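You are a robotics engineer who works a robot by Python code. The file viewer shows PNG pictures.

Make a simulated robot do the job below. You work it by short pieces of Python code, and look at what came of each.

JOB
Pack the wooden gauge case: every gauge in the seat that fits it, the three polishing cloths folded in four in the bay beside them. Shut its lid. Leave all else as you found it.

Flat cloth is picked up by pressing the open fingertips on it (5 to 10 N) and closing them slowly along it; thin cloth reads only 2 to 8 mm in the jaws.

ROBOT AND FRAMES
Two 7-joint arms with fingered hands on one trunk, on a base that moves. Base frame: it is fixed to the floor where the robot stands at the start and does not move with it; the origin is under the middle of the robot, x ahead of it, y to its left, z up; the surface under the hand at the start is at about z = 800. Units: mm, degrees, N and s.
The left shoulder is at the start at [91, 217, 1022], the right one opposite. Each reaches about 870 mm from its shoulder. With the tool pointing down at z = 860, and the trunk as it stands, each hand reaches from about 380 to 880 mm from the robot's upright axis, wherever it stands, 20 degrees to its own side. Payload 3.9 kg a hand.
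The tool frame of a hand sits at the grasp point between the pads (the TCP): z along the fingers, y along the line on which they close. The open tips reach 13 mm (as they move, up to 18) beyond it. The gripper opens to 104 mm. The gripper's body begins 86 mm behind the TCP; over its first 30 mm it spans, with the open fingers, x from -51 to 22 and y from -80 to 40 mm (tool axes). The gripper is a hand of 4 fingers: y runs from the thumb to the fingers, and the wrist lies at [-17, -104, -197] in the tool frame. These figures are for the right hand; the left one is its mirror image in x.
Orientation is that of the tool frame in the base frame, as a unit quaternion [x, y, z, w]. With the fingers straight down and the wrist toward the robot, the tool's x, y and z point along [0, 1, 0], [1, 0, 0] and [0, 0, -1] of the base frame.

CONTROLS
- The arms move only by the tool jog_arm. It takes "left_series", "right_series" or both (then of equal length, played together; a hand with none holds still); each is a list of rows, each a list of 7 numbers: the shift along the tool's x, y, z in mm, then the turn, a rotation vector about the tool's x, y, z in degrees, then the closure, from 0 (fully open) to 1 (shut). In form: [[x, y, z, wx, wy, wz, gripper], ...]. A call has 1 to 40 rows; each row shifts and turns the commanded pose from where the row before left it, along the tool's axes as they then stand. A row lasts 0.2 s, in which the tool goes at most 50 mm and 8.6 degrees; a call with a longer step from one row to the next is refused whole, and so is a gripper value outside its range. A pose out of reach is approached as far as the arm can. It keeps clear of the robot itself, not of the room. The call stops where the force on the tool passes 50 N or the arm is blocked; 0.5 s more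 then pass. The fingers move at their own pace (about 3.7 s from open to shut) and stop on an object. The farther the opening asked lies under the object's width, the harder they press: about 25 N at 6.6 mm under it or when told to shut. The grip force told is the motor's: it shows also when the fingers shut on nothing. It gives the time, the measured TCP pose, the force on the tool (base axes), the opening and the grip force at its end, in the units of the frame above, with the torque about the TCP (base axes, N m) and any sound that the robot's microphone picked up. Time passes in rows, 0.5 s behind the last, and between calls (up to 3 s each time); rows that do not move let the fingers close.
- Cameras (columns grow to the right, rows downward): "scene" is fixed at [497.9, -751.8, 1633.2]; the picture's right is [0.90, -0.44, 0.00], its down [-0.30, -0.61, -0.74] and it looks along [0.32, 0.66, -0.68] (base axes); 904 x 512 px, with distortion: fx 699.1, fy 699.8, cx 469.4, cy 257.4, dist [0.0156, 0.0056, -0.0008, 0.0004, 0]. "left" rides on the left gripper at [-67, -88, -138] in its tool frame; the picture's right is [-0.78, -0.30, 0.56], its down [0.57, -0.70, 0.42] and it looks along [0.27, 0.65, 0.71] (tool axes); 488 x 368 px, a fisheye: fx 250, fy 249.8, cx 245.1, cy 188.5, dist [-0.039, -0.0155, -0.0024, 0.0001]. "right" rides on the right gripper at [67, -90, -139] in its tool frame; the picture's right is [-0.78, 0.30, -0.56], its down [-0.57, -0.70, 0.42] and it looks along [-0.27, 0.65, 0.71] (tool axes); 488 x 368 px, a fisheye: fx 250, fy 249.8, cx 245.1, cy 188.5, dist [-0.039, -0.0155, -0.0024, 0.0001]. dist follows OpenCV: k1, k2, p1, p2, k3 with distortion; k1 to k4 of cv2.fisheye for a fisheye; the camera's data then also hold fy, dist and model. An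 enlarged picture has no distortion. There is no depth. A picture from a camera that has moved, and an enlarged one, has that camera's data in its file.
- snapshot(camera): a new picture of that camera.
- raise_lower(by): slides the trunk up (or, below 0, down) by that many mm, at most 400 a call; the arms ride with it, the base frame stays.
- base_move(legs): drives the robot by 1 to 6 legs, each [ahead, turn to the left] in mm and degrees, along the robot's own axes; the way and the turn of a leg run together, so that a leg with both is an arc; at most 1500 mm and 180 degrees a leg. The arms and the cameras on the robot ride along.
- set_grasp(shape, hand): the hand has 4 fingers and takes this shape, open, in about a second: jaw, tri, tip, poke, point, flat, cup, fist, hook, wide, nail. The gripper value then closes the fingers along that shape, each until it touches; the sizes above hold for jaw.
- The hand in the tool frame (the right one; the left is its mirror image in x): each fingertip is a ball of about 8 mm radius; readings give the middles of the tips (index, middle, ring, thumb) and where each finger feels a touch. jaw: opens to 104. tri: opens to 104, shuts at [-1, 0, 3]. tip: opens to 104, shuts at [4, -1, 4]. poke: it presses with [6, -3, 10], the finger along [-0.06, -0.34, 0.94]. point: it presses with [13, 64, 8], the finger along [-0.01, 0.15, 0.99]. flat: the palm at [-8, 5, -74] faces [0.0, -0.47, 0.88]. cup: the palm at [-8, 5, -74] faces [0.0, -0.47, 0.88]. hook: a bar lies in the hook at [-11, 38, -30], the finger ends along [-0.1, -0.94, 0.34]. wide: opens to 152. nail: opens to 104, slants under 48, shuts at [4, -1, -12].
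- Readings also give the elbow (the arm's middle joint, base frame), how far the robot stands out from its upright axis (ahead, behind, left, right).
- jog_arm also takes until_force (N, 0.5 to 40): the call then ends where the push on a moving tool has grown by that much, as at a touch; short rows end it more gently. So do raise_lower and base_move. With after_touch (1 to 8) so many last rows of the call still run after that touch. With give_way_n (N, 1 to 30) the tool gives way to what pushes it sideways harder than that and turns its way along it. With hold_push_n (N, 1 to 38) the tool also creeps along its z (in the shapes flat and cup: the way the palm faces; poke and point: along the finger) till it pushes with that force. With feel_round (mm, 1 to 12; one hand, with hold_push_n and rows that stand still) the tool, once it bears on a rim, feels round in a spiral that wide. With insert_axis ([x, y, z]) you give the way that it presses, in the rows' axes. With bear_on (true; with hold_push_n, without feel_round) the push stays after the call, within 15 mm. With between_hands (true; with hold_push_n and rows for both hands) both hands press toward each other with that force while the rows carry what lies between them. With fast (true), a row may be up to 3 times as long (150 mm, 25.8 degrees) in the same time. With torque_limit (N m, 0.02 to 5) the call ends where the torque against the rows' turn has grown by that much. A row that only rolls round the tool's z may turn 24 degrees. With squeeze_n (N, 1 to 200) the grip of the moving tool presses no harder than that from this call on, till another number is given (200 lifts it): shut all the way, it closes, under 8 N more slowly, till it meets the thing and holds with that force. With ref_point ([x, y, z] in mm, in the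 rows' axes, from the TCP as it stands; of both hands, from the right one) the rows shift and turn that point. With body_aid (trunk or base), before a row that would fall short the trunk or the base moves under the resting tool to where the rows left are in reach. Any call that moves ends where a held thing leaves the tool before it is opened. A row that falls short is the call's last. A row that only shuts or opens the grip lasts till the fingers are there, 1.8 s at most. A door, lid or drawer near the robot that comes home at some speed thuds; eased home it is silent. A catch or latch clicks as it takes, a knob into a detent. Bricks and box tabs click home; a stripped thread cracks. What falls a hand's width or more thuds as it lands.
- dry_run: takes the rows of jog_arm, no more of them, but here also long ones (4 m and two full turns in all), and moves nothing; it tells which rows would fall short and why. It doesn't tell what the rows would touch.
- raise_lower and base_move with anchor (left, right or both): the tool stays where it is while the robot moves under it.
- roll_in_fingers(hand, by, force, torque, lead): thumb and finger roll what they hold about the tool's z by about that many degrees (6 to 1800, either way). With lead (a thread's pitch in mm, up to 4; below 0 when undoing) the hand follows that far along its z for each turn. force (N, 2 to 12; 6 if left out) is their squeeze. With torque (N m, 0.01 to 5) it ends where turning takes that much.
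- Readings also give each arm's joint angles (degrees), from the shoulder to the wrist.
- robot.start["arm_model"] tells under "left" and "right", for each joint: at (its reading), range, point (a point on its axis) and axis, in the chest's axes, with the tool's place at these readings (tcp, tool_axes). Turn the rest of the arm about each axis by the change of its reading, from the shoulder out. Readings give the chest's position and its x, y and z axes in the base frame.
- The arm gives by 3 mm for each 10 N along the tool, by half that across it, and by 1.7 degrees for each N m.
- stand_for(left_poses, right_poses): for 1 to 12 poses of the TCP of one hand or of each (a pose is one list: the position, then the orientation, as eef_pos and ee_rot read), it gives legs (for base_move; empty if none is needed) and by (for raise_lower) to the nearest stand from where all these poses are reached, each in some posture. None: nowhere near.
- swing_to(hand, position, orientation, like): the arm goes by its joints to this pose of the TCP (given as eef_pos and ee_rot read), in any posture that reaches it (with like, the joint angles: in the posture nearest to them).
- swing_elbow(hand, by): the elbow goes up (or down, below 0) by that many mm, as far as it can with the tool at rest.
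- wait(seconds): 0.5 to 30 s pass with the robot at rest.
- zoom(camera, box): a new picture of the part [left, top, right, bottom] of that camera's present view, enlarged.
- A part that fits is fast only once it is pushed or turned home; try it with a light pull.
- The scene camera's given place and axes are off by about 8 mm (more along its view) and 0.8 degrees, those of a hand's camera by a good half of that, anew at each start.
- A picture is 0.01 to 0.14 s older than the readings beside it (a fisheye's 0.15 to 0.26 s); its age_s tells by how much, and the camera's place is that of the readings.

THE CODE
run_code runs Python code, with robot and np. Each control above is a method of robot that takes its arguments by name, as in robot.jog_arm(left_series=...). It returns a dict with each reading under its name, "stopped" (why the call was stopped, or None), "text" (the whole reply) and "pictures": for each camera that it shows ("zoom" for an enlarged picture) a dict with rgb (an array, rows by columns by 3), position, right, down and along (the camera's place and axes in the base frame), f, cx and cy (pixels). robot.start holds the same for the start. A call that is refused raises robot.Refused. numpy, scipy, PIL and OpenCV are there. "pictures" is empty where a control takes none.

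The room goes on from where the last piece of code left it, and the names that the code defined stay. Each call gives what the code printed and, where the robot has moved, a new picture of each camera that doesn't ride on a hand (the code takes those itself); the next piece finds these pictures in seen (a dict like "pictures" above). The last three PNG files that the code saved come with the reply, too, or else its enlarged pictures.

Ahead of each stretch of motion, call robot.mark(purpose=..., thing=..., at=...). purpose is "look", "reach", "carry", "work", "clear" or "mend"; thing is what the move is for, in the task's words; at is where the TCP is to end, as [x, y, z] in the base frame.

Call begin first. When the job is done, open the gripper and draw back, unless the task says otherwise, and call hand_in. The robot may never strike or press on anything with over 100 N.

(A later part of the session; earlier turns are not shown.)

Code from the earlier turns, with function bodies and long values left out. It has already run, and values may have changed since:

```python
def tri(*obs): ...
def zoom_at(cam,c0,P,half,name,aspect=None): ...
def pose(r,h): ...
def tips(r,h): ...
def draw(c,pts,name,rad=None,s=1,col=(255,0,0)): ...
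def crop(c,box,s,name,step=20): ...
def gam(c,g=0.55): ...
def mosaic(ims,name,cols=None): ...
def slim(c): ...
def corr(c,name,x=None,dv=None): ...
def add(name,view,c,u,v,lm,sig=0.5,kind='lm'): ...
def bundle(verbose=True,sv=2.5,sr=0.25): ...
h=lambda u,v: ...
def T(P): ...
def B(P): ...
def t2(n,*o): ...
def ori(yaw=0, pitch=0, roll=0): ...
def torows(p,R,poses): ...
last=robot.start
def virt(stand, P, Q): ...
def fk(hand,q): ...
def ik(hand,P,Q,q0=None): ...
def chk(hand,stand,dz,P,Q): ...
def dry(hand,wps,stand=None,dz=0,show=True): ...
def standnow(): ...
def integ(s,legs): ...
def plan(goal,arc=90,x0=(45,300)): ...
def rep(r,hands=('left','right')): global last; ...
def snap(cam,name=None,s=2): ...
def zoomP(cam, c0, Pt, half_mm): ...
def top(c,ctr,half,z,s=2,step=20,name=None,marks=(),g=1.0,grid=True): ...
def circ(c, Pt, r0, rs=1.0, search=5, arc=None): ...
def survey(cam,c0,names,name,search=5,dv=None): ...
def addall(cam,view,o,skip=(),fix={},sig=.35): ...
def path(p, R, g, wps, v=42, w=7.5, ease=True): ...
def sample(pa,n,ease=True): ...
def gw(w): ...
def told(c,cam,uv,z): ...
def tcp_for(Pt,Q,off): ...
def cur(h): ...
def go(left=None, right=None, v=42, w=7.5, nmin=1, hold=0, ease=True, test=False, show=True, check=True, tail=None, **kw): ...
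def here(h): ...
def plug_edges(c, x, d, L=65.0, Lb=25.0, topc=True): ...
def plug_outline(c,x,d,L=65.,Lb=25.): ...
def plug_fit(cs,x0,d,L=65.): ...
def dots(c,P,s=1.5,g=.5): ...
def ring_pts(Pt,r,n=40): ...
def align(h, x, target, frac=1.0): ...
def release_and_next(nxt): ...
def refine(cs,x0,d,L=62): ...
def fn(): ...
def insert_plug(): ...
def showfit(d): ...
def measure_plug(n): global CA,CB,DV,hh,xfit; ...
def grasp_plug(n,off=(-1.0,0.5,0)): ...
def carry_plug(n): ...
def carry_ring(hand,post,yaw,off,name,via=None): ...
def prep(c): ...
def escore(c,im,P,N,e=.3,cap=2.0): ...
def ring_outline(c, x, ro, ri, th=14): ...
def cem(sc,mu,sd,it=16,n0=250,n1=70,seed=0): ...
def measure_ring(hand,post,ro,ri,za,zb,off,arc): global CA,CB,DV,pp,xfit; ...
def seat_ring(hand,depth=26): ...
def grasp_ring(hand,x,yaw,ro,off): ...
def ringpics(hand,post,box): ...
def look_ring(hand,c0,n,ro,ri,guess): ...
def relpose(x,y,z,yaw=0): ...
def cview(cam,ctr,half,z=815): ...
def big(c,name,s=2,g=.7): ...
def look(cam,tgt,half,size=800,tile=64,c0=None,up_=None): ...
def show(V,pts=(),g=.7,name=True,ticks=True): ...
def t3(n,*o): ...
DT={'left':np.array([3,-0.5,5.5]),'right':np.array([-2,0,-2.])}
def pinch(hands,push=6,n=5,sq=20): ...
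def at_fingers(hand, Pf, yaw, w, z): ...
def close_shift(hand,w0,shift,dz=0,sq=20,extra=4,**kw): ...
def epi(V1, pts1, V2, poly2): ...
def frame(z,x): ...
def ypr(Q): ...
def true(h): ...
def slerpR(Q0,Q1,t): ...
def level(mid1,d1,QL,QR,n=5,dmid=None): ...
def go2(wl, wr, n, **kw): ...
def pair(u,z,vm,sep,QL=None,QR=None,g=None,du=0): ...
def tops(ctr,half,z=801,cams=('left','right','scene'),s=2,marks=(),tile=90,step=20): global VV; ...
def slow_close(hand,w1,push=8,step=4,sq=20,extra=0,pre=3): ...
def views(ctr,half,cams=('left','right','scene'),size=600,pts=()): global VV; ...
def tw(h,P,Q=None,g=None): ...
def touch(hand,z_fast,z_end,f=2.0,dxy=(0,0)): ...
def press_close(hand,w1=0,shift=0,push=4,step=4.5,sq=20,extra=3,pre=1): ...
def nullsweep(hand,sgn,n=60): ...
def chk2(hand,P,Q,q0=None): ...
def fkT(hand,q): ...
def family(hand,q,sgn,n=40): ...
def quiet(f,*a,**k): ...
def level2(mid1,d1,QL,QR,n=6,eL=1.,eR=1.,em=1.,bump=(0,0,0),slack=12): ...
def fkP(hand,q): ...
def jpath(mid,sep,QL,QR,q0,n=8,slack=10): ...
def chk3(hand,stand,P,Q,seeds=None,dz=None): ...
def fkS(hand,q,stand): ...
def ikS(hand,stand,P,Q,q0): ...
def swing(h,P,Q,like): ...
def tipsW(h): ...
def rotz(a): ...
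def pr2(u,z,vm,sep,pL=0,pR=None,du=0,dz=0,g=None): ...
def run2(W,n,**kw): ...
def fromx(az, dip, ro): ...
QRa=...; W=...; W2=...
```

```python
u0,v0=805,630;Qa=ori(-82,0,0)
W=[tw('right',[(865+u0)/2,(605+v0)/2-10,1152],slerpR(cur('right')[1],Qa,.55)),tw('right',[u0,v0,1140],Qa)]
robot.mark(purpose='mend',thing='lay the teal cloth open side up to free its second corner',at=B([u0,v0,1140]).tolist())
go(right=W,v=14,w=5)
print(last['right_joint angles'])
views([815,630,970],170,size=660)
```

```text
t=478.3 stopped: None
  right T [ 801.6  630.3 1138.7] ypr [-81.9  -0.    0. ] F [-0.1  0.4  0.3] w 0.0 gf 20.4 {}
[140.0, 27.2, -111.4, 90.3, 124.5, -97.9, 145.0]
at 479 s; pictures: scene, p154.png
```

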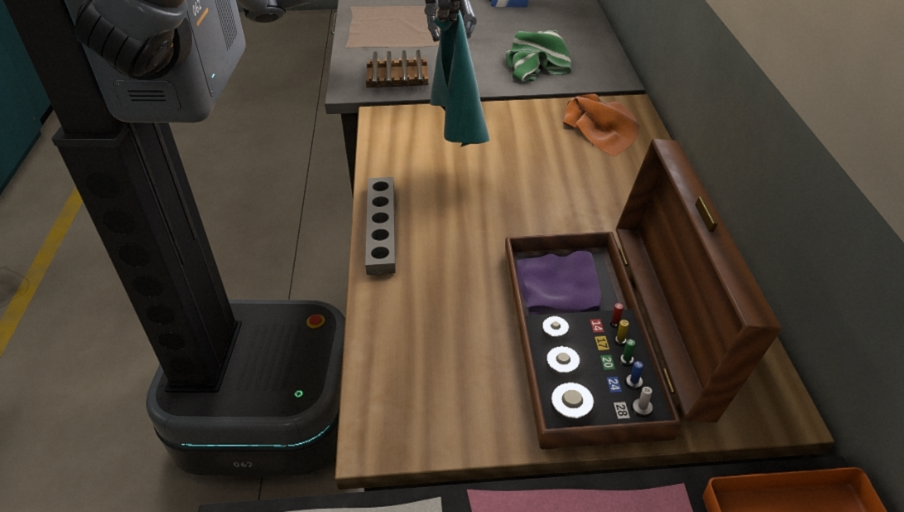

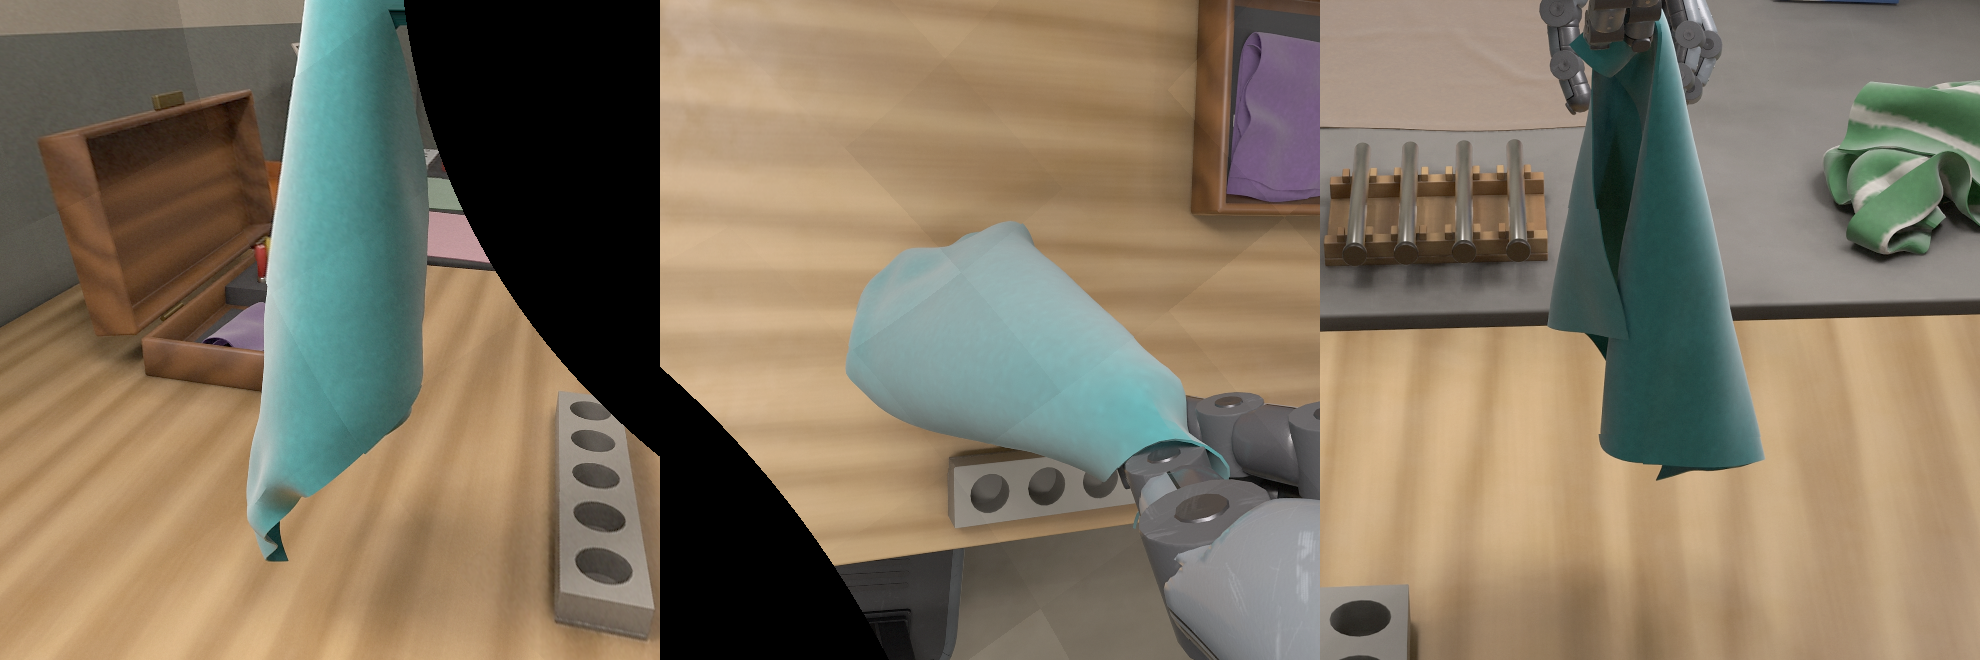

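```python
W2=[tw('right',[828,630,1088],ori(-82,0,0)),tw('right',[885,622,1022],ori(-78,0,0)),tw('right',[945,606,958],ori(-58,0,0)),tw('right',[995,585,905],ori(-28,3,0))]
go(right=W2,v=22,w=6)
print(last['right_joint angles'])
views([870,620,830],150,size=660)
tops([870,620],140,z=815,s=2.3)
```

```text
t=485.7 stopped: None
  right T [992.1 585.3 904. ] ypr [-28.2   3.    0.2] F [-0.4  0.1  0.4] w 0.0 gf 19.9 {}
[106.6, 22.6, -124.6, 76.1, 75.6, -51.7, 110.2]
at 486 s; pictures: scene, p155.png, p156.png
```

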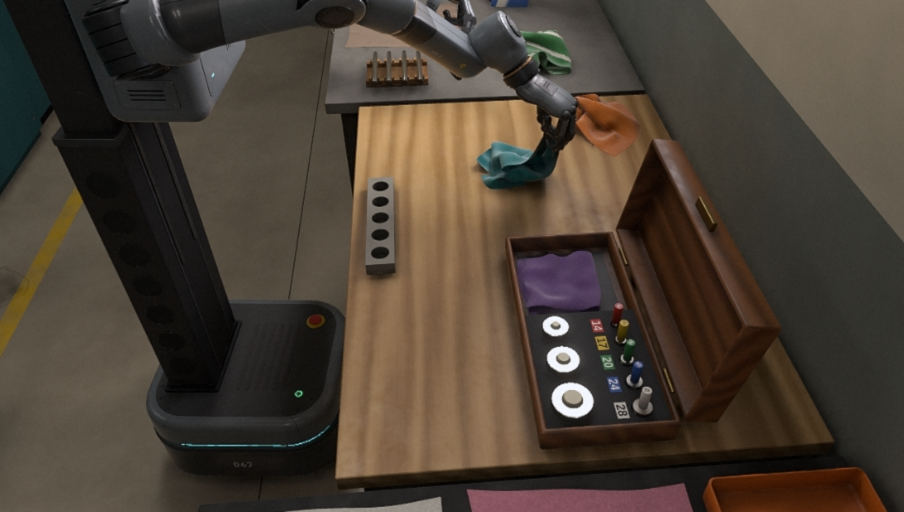

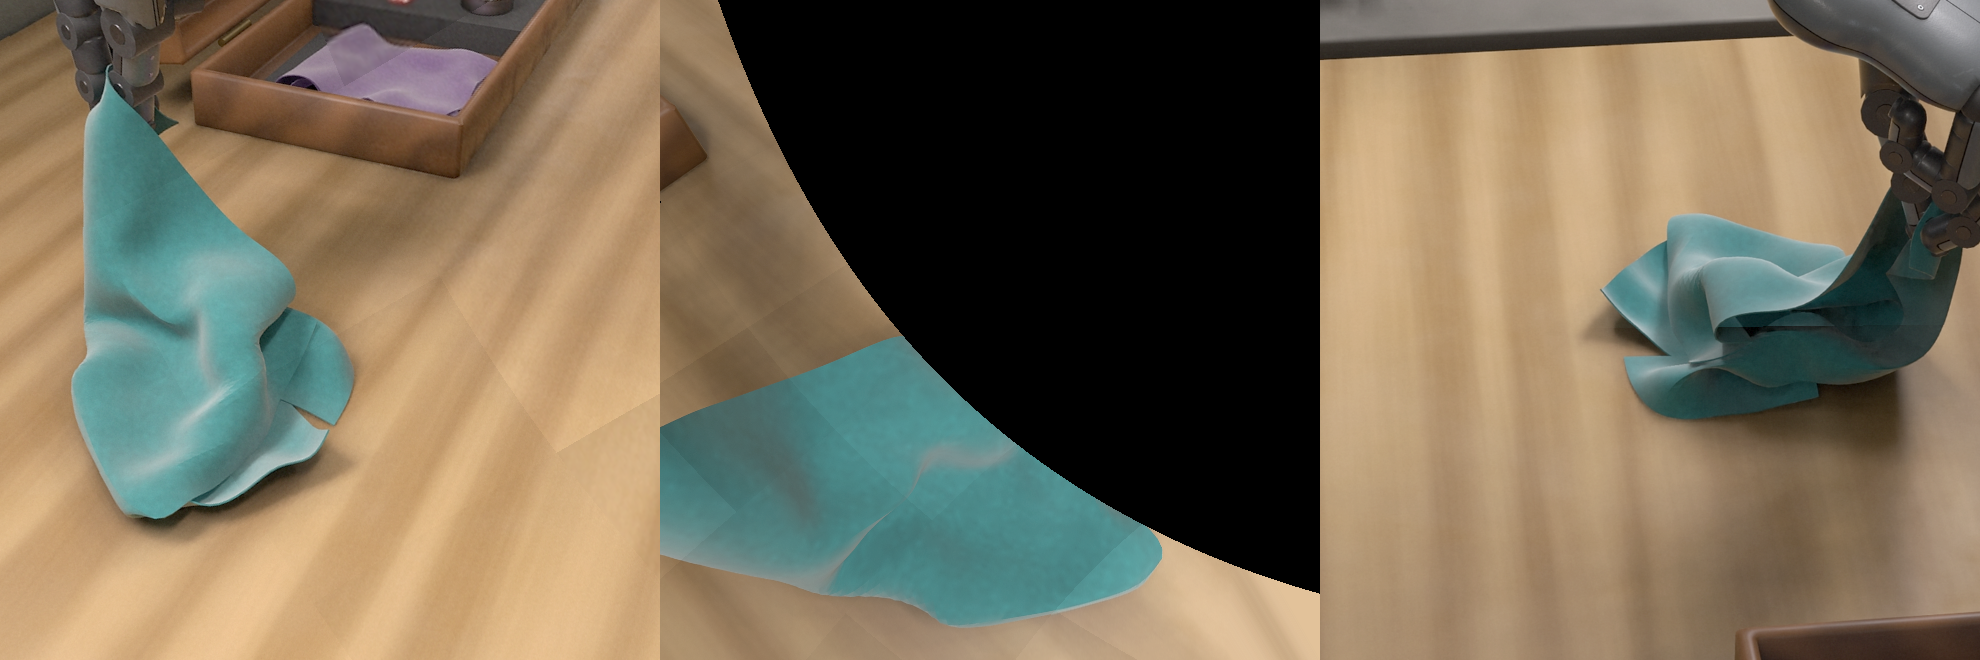

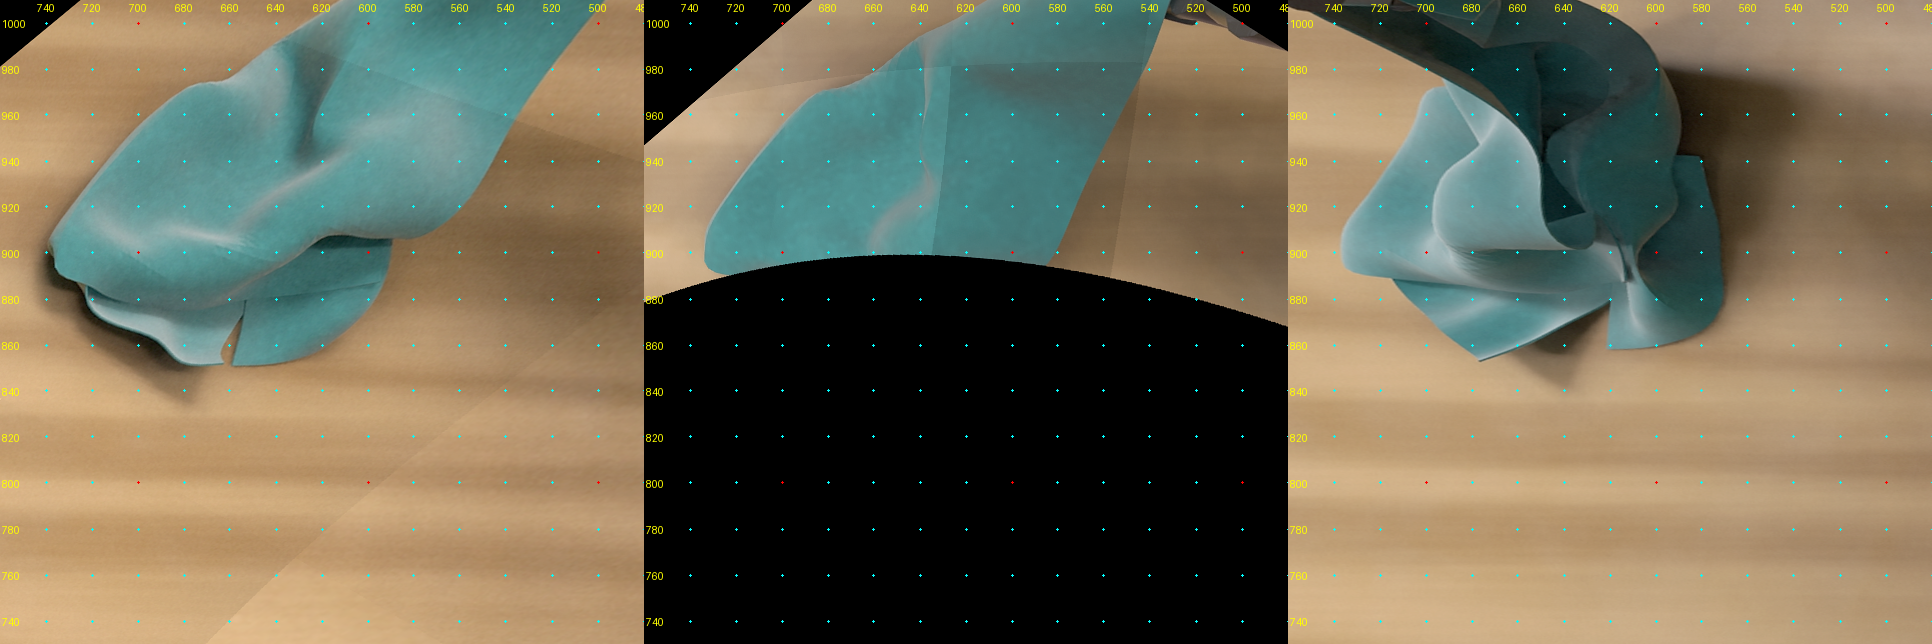

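```python
L_=[tw('left',[800,780,930],ori(-8,18,-15)),tw('left',[825,650,885],ori(-10,32,0),gw(36))]
R_=[tw('right',[1003,555,905],ori(15,3,5))]
if go(left=L_,right=R_,v=24,w=5,test=True):
    robot.mark(purpose='reach',thing='second corner of the teal cloth',at=B([900,605,835]).tolist())
    go(left=L_,right=R_,v=24,w=5)
    print(last['left_joint angles'],last['right_joint angles'])
    views([905,620,830],75,size=660)
```

```text
13 rows: ['every row is in reach']
t=488.9 stopped: None
  left T [827.9 649.2 887.3] ypr [-10.1  32.4   0.2] F [ 0.3  0.3 -0.2] w 36.3 gf 0.1 {}
  right T [1000.7  555.4  904.1] ypr [14.7  2.9  5. ] F [-0.4  0.5  0.2] w 0.0 gf 20.1 {}
[6.9, 19.2, -47.0, 113.7, -37.3, -59.2, 59.1] [101.8, 38.3, -123.1, 79.8, 79.3, -17.0, 62.0]
at 489 s; pictures: scene, p157.png
```

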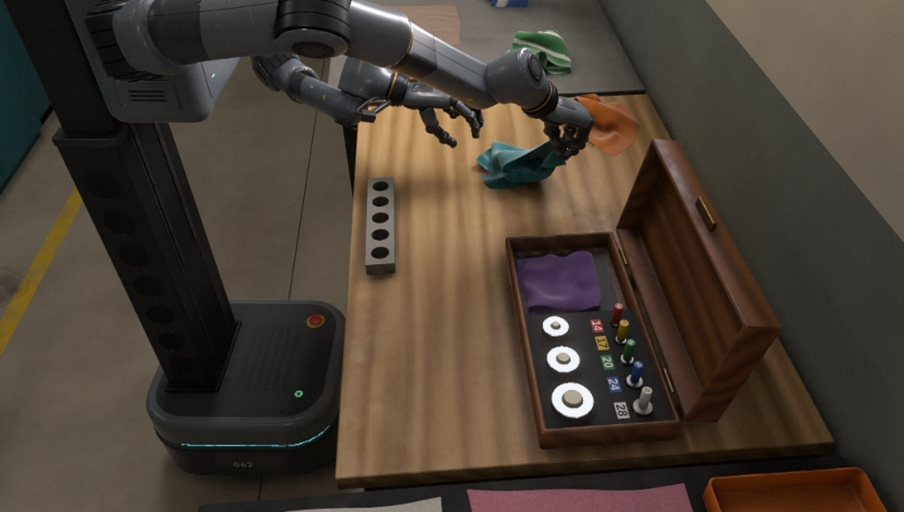

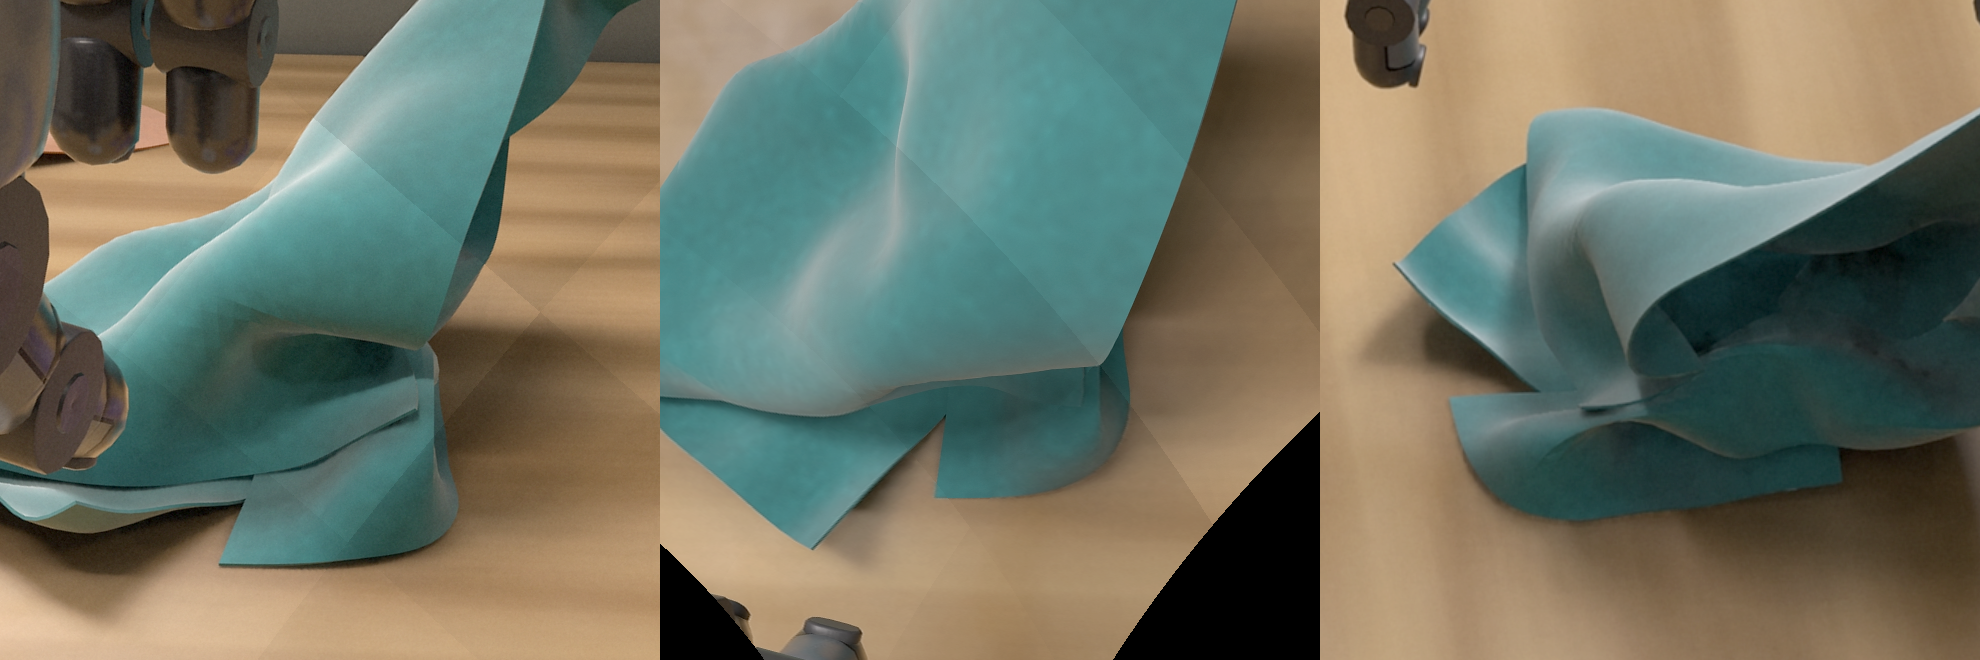

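```python
c2=t3('C2',(VV['left'],416,410),(VV['right'],422,405),(VV['scene'],262,408))
nz=t3('nose end',(VV['left'],434,335),(VV['right'],443,363),(VV['scene'],308,350))
c4=t3('C4',(VV['left'],220,565),(VV['right'],276,497),(VV['scene'],130,397))
c1=t3('C1',(VV['right'],153,548),(VV['scene'],75,264))
E=epi(VV['left'],[(450,285),(475,220),(500,150),(520,80)],VV['scene'],[(308,350),(318,315),(345,292),(420,245),(520,190),(660,112)])
N=epi(VV['right'],[(400,367),(340,372),(270,380),(215,390)],VV['scene'],[(308,350),(295,310),(275,270),(262,240),(258,215)])
```

```text
C2 [886.9 600.5 821.6] [1.5 1.2 1.7]
nose end [896.6 596.5 837. ] [3.3 2.6 3.8]
C4 [860.9 640.6 798.7] [1.5 1.4 1.8]
C1 [852.  664.5 822.8] [0.5 0.5]
(450, 285) [896.8 593.8 845.3] [0. 0.] [309.9 343.3]
(475, 220) [900.8 588.9 858.8] [0. 0.] [330.6 304.2]
(500, 150) [911.3 583.4 870.9] [0. 0.] [381.5 269.1]
(520, 80) [924.3 578.6 882.8] [0. 0.] [444.2 231.7]
(400, 367) [896.8 603.1 840.3] [0. 0.] [304.  337.6]
(340, 372) [895.7 615.9 841.1] [0. 0.] [291.4 302.9]
(270, 380) [893.9 631.5 840.2] [0. 0.] [274.1 268. ]
(215, 390) [891.9 642.2 846.2] [0. 0.] [258.9 220.7]
at 489 s; pictures: none, as the robot has not moved
```

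```python
Q=ori(-3,25,0)
go(left=[tw('left',[875,618,875],Q,gw(31)),tw('left',[897,612,847],Q)],v=13)
print(tipsW('left'))
views([900,610,840],55,size=660)
```

```text
t=491.1 stopped: None
  left T [900.1 612.  849.8] ypr [-2.8 25.   0. ] F [0.2 0.7 0.1] w 29.2 gf 0.1 {}
[array([918.6, 601.6, 853. ]), array([920.1, 622.6, 853. ]), array([869.2, 643.6, 893.1]), array([877.2, 614.5, 833.8])]
at 491 s; pictures: scene, p158.png
```

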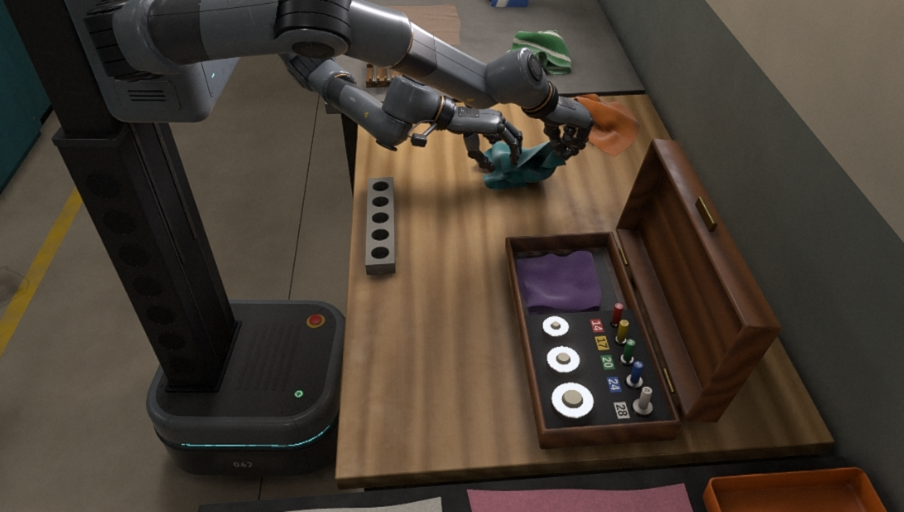

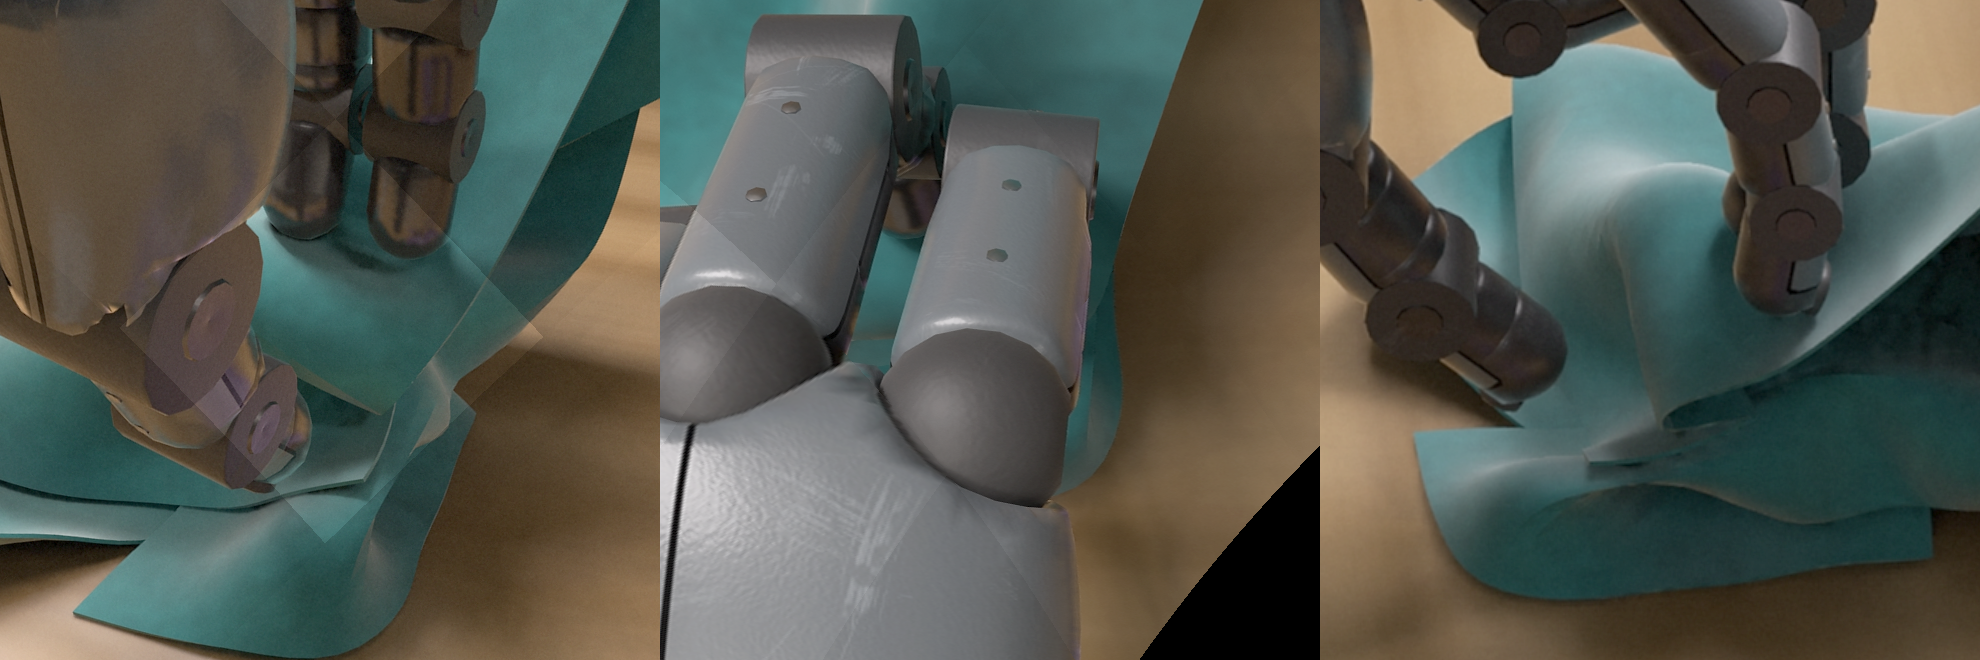

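```python
robot.mark(purpose='work',thing='pinch the wing of the teal cloth',at=B([905,612,843]).tolist())
go(left=[tw('left',[898,611,838],ori(-3,22,0))],v=6)
close_shift('left',30,10,dz=3)
print(last['left_fingertips'])
views([905,610,840],55,size=660)
```

```text
t=491.9 stopped: None
  left T [900.9 610.4 840.2] ypr [-2.8 22.3 -0. ] F [0.1 0.7 0.4] w 29.2 gf 0.1 {}
t=494.3 stopped: None
  left T [912.1 610.  841.6] ypr [-2.8 22.3 -0. ] F [ 0.   0.5 -0.1] w 0.0 gf 20.0 {'left_mean force': [0.28, 0.53, 0.07]}
[[-7.1, 2.5, 4.2], [10.4, -0.9, 2.9], [30.4, -7.4, -58.0], [0.4, -5.4, 3.7]]
at 494 s; pictures: scene, p159.png
```

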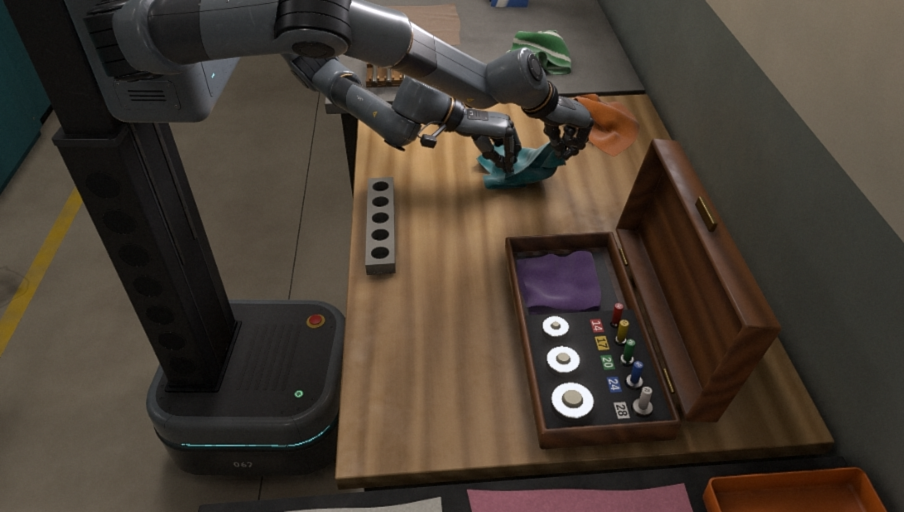

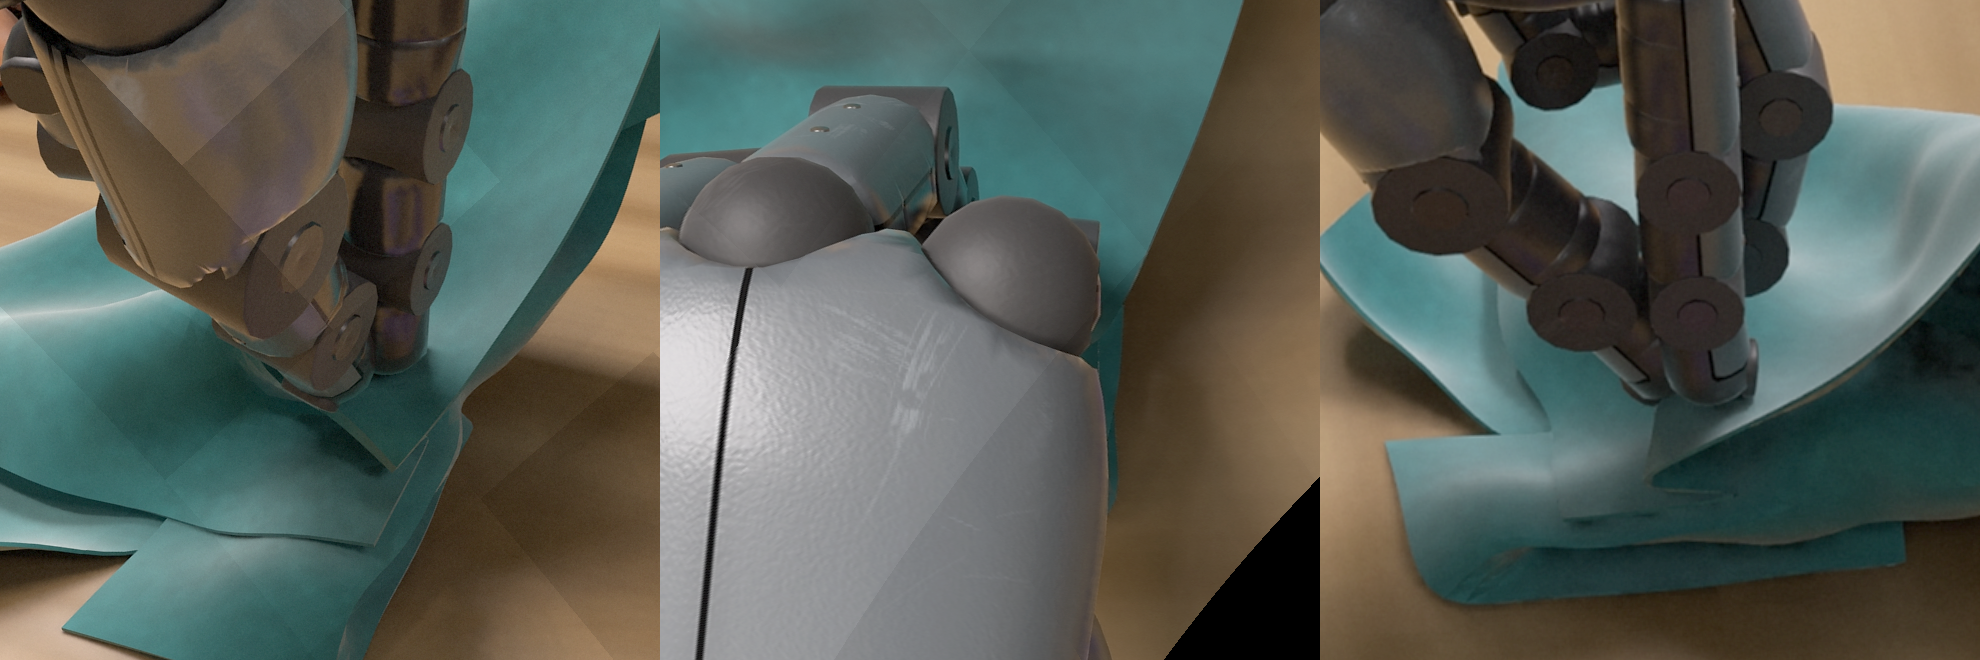

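```python
robot.mark(purpose='mend',thing='raised front corner of the teal cloth',at=B([858,665,820]).tolist())
go(left=[tw('left',[895,615,868],None,gw(8)),tw('left',[835,668,862],ori(0,22,0),gw(34))],v=14)
views([862,665,815],50,size=660)
```

```text
t=496.8 stopped: None
  left T [837.4 667.5 865.1] ypr [-0.3 21.7 -0. ] F [0.3 0.3 0.2] w 33.3 gf 0.0 {}
at 497 s; pictures: scene, p160.png
```

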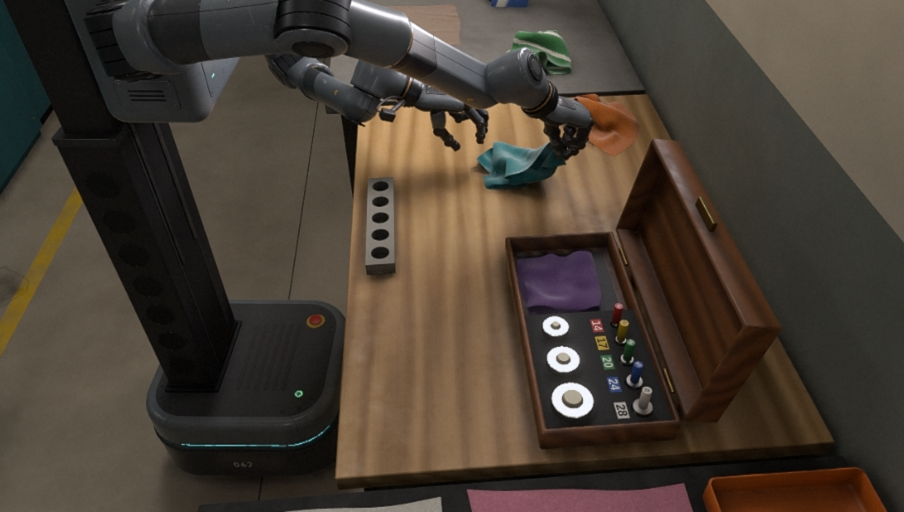

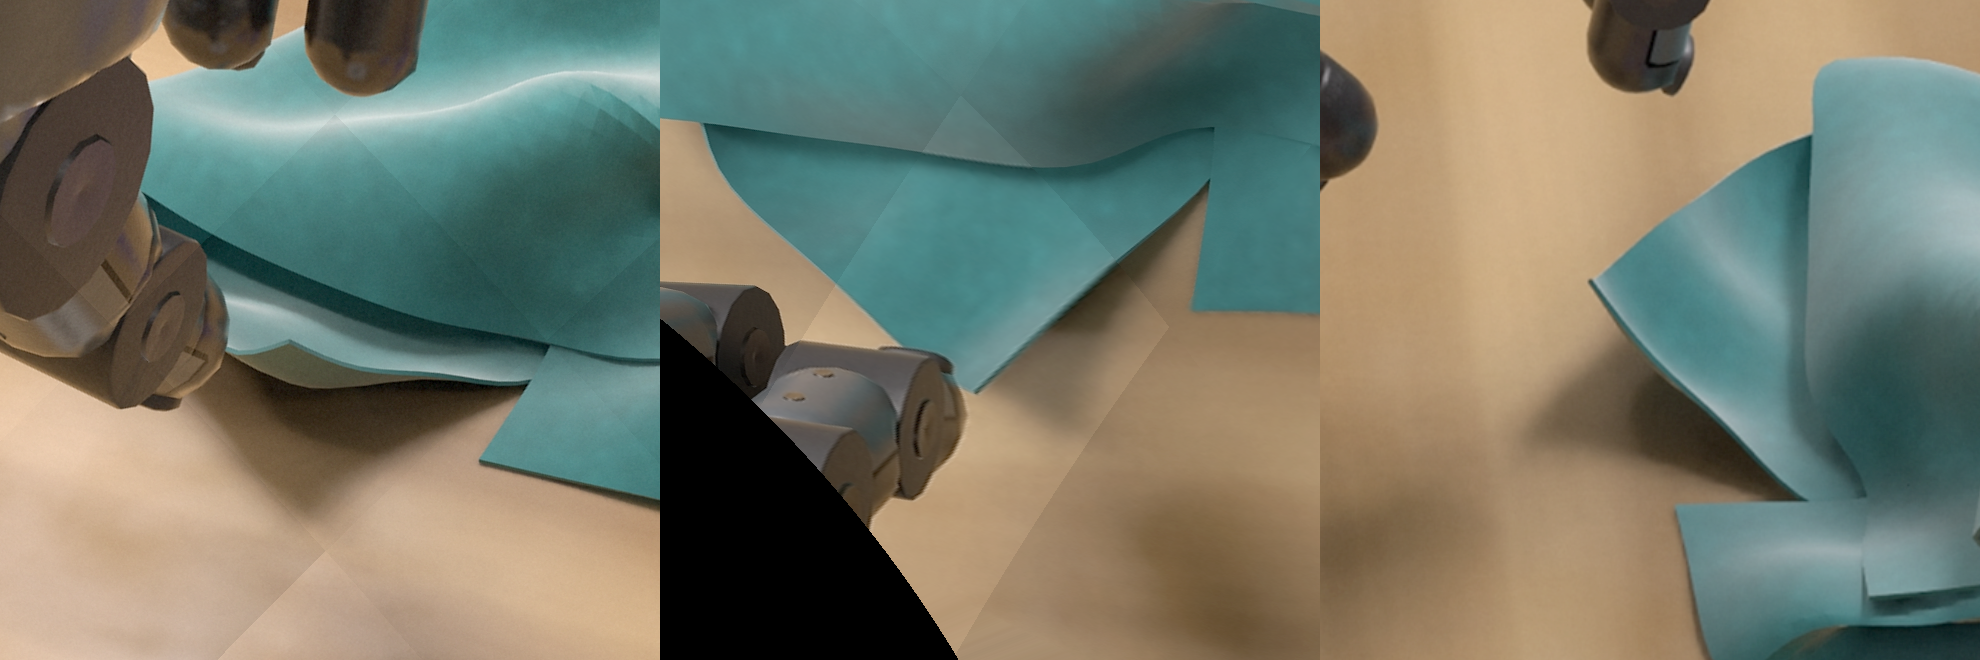

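```python
c1=t3('C1',(VV['left'],291,341),(VV['right'],316,391),(VV['scene'],271,282))
Q=ori(8,20,0)
go(left=[tw('left',[844,c1[1]-.5,838],Q),tw('left',[851,c1[1]+.5,823],Q)],v=10)
print(tipsW('left'))
robot.mark(purpose='work',thing='pinch the front corner of the teal cloth',at=B([871,667,817]).tolist())
close_shift('left',34,16.5,dz=11.5)
print(last['left_fingertips'])
views([868,667,818],45,size=660)
```

```text
C1 [852.9 666.8 820.7] [1.5 1.7 2. ]
t=498.2 stopped: None
  left T [853.2 666.8 826. ] ypr [ 7.6 19.8  0.2] F [0.3 0.4 0.2] w 33.7 gf 0.1 {}
[array([875.9, 661.7, 826.8]), array([873.4, 681.1, 828. ]), array([821.6, 693.5, 871.8]), array([827.6, 664. , 811.7])]
t=500.9 stopped: None
  left T [873.  669.8 821.2] ypr [ 7.6 19.8  0.2] F [0.2 0.5 0.3] w 0.0 gf 19.8 {'left_mean force': [0.4, 0.37, 0.16]}
[[-7.3, 4.3, 5.0], [11.5, 0.2, 3.9], [30.0, -6.7, -57.8], [0.1, -10.6, 4.4]]
at 501 s; pictures: scene, p161.png
```

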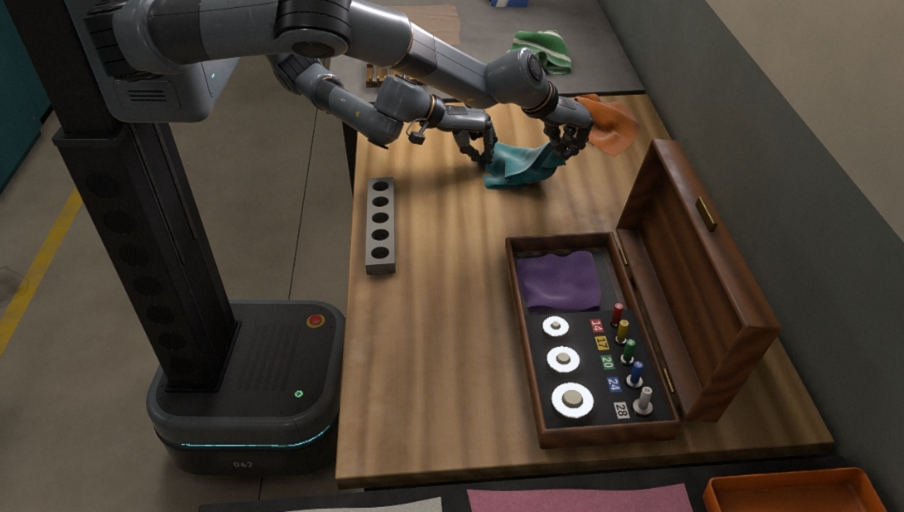

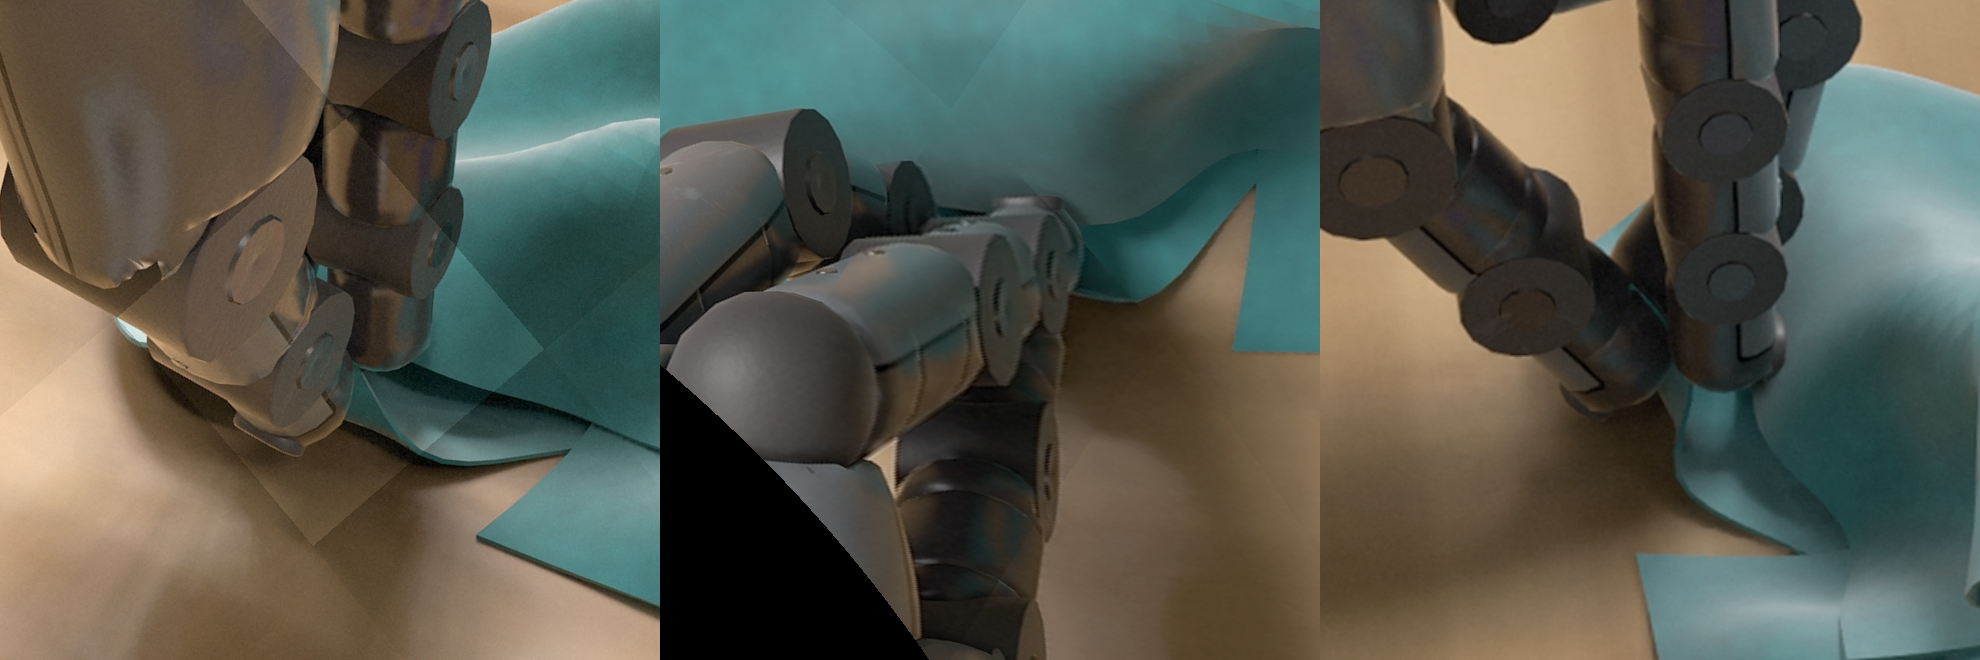

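```python
wl=[tw('left',[855,680,850],ori(0,20,0)),tw('left',[825,705,935],ori(-15,20,0)),tw('left',[800,735,1040],ori(-32,22,0))]
wr=[tw('right',[1008,553,912],ori(22,3,5)),tw('right',[1015,550,965],ori(32,0,5)),tw('right',[1022,550,1040],ori(40,0,8))]
if go2(wl,wr,16,test=True):
    robot.mark(purpose='work',thing='shake out the teal cloth along its diagonal',at=B([800,735,1040]).tolist())
    go2(wl,wr,16)
    print(last['left_joint angles'],last['right_joint angles'],np.linalg.norm(true('left')-true('right')))
    views([910,642,960],170,size=660)
```

```text
['every row is in reach']
t=504.5 stopped: None
  left T [ 802.3  734.7 1043.2] ypr [-31.8  21.8  -0.2] F [ 0.2  0.3 -0.4] w 0.0 gf 20.0 {}
  right T [1018.8  550.6 1038.8] ypr [40.   0.1  7.9] F [-0.1  0.4 -0.2] w 0.0 gf 19.6 {}
[16.7, 40.2, -19.4, 142.6, 28.0, -76.6, 29.3] [95.8, 36.6, -85.1, 51.4, 121.2, -54.9, -15.0] 288.3243032026113
at 505 s; pictures: scene, p162.png
```

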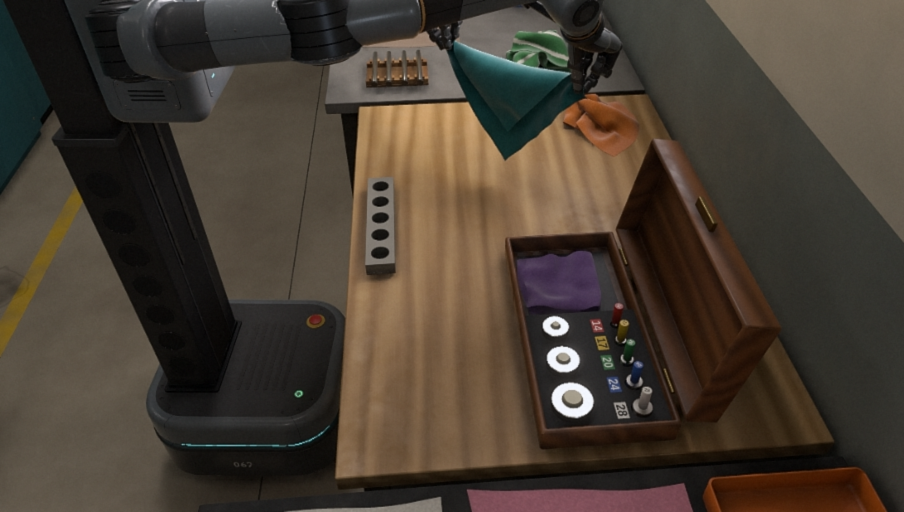

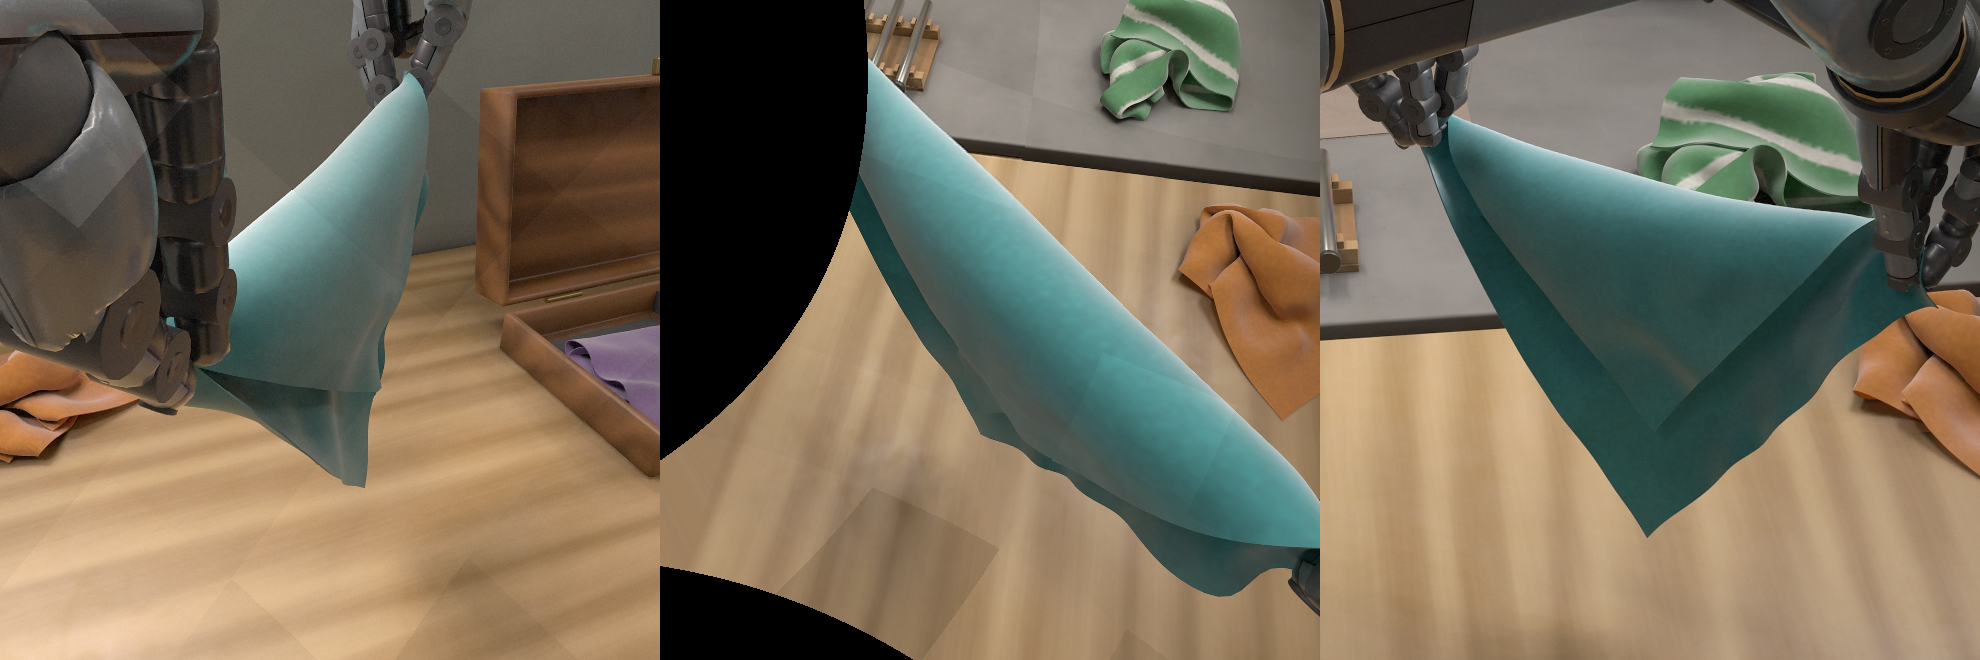

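```python
QLt=ori(-20,5,0);QRe=ori(10,0,55)
wl=[tw('left',[835,715,1095],slerpR(cur('left')[1],QLt,.4)),tw('left',[865,695,1135],slerpR(cur('left')[1],QLt,.75)),tw('left',[880,680,1160],QLt)]
wr=[tw('right',[1025,545,965],slerpR(cur('right')[1],QRe,.35)),tw('right',[985,560,925],slerpR(cur('right')[1],QRe,.7)),tw('right',[935,595,893],QRe)]
print([round(np.linalg.norm(a_[0]-DT['left']-b_[0]+DT['right'])) for a_,b_ in zip(wl,wr)])
if go2(wl,wr,14,test=True):
    robot.mark(purpose='work',thing='hang the teal cloth from the left hand',at=B([880,680,1160]).tolist())
    go2(wl,wr,14)
    print(last['left_joint angles'],last['right_joint angles'])
    views([890,660,1000],170,size=660)
```

```text
[286, 277, 286]
['every row is in reach']
t=508.3 stopped: None
  left T [ 882.9  680.  1163. ] ypr [-19.9   5.4  -0.4] F [ 0.3  0.4 -0.3] w 0.0 gf 20.0 {}
  right T [932.2 595.1 891.9] ypr [10.   0.1 55.1] F [ 0.2  1.5 -0.4] w 0.0 gf 19.7 {}
[61.1, 31.4, -25.1, 110.8, 41.7, -105.0, 41.5] [66.0, 50.5, -76.3, 80.4, 137.0, -21.9, 5.8]
at 510 s; pictures: scene, p163.png
```

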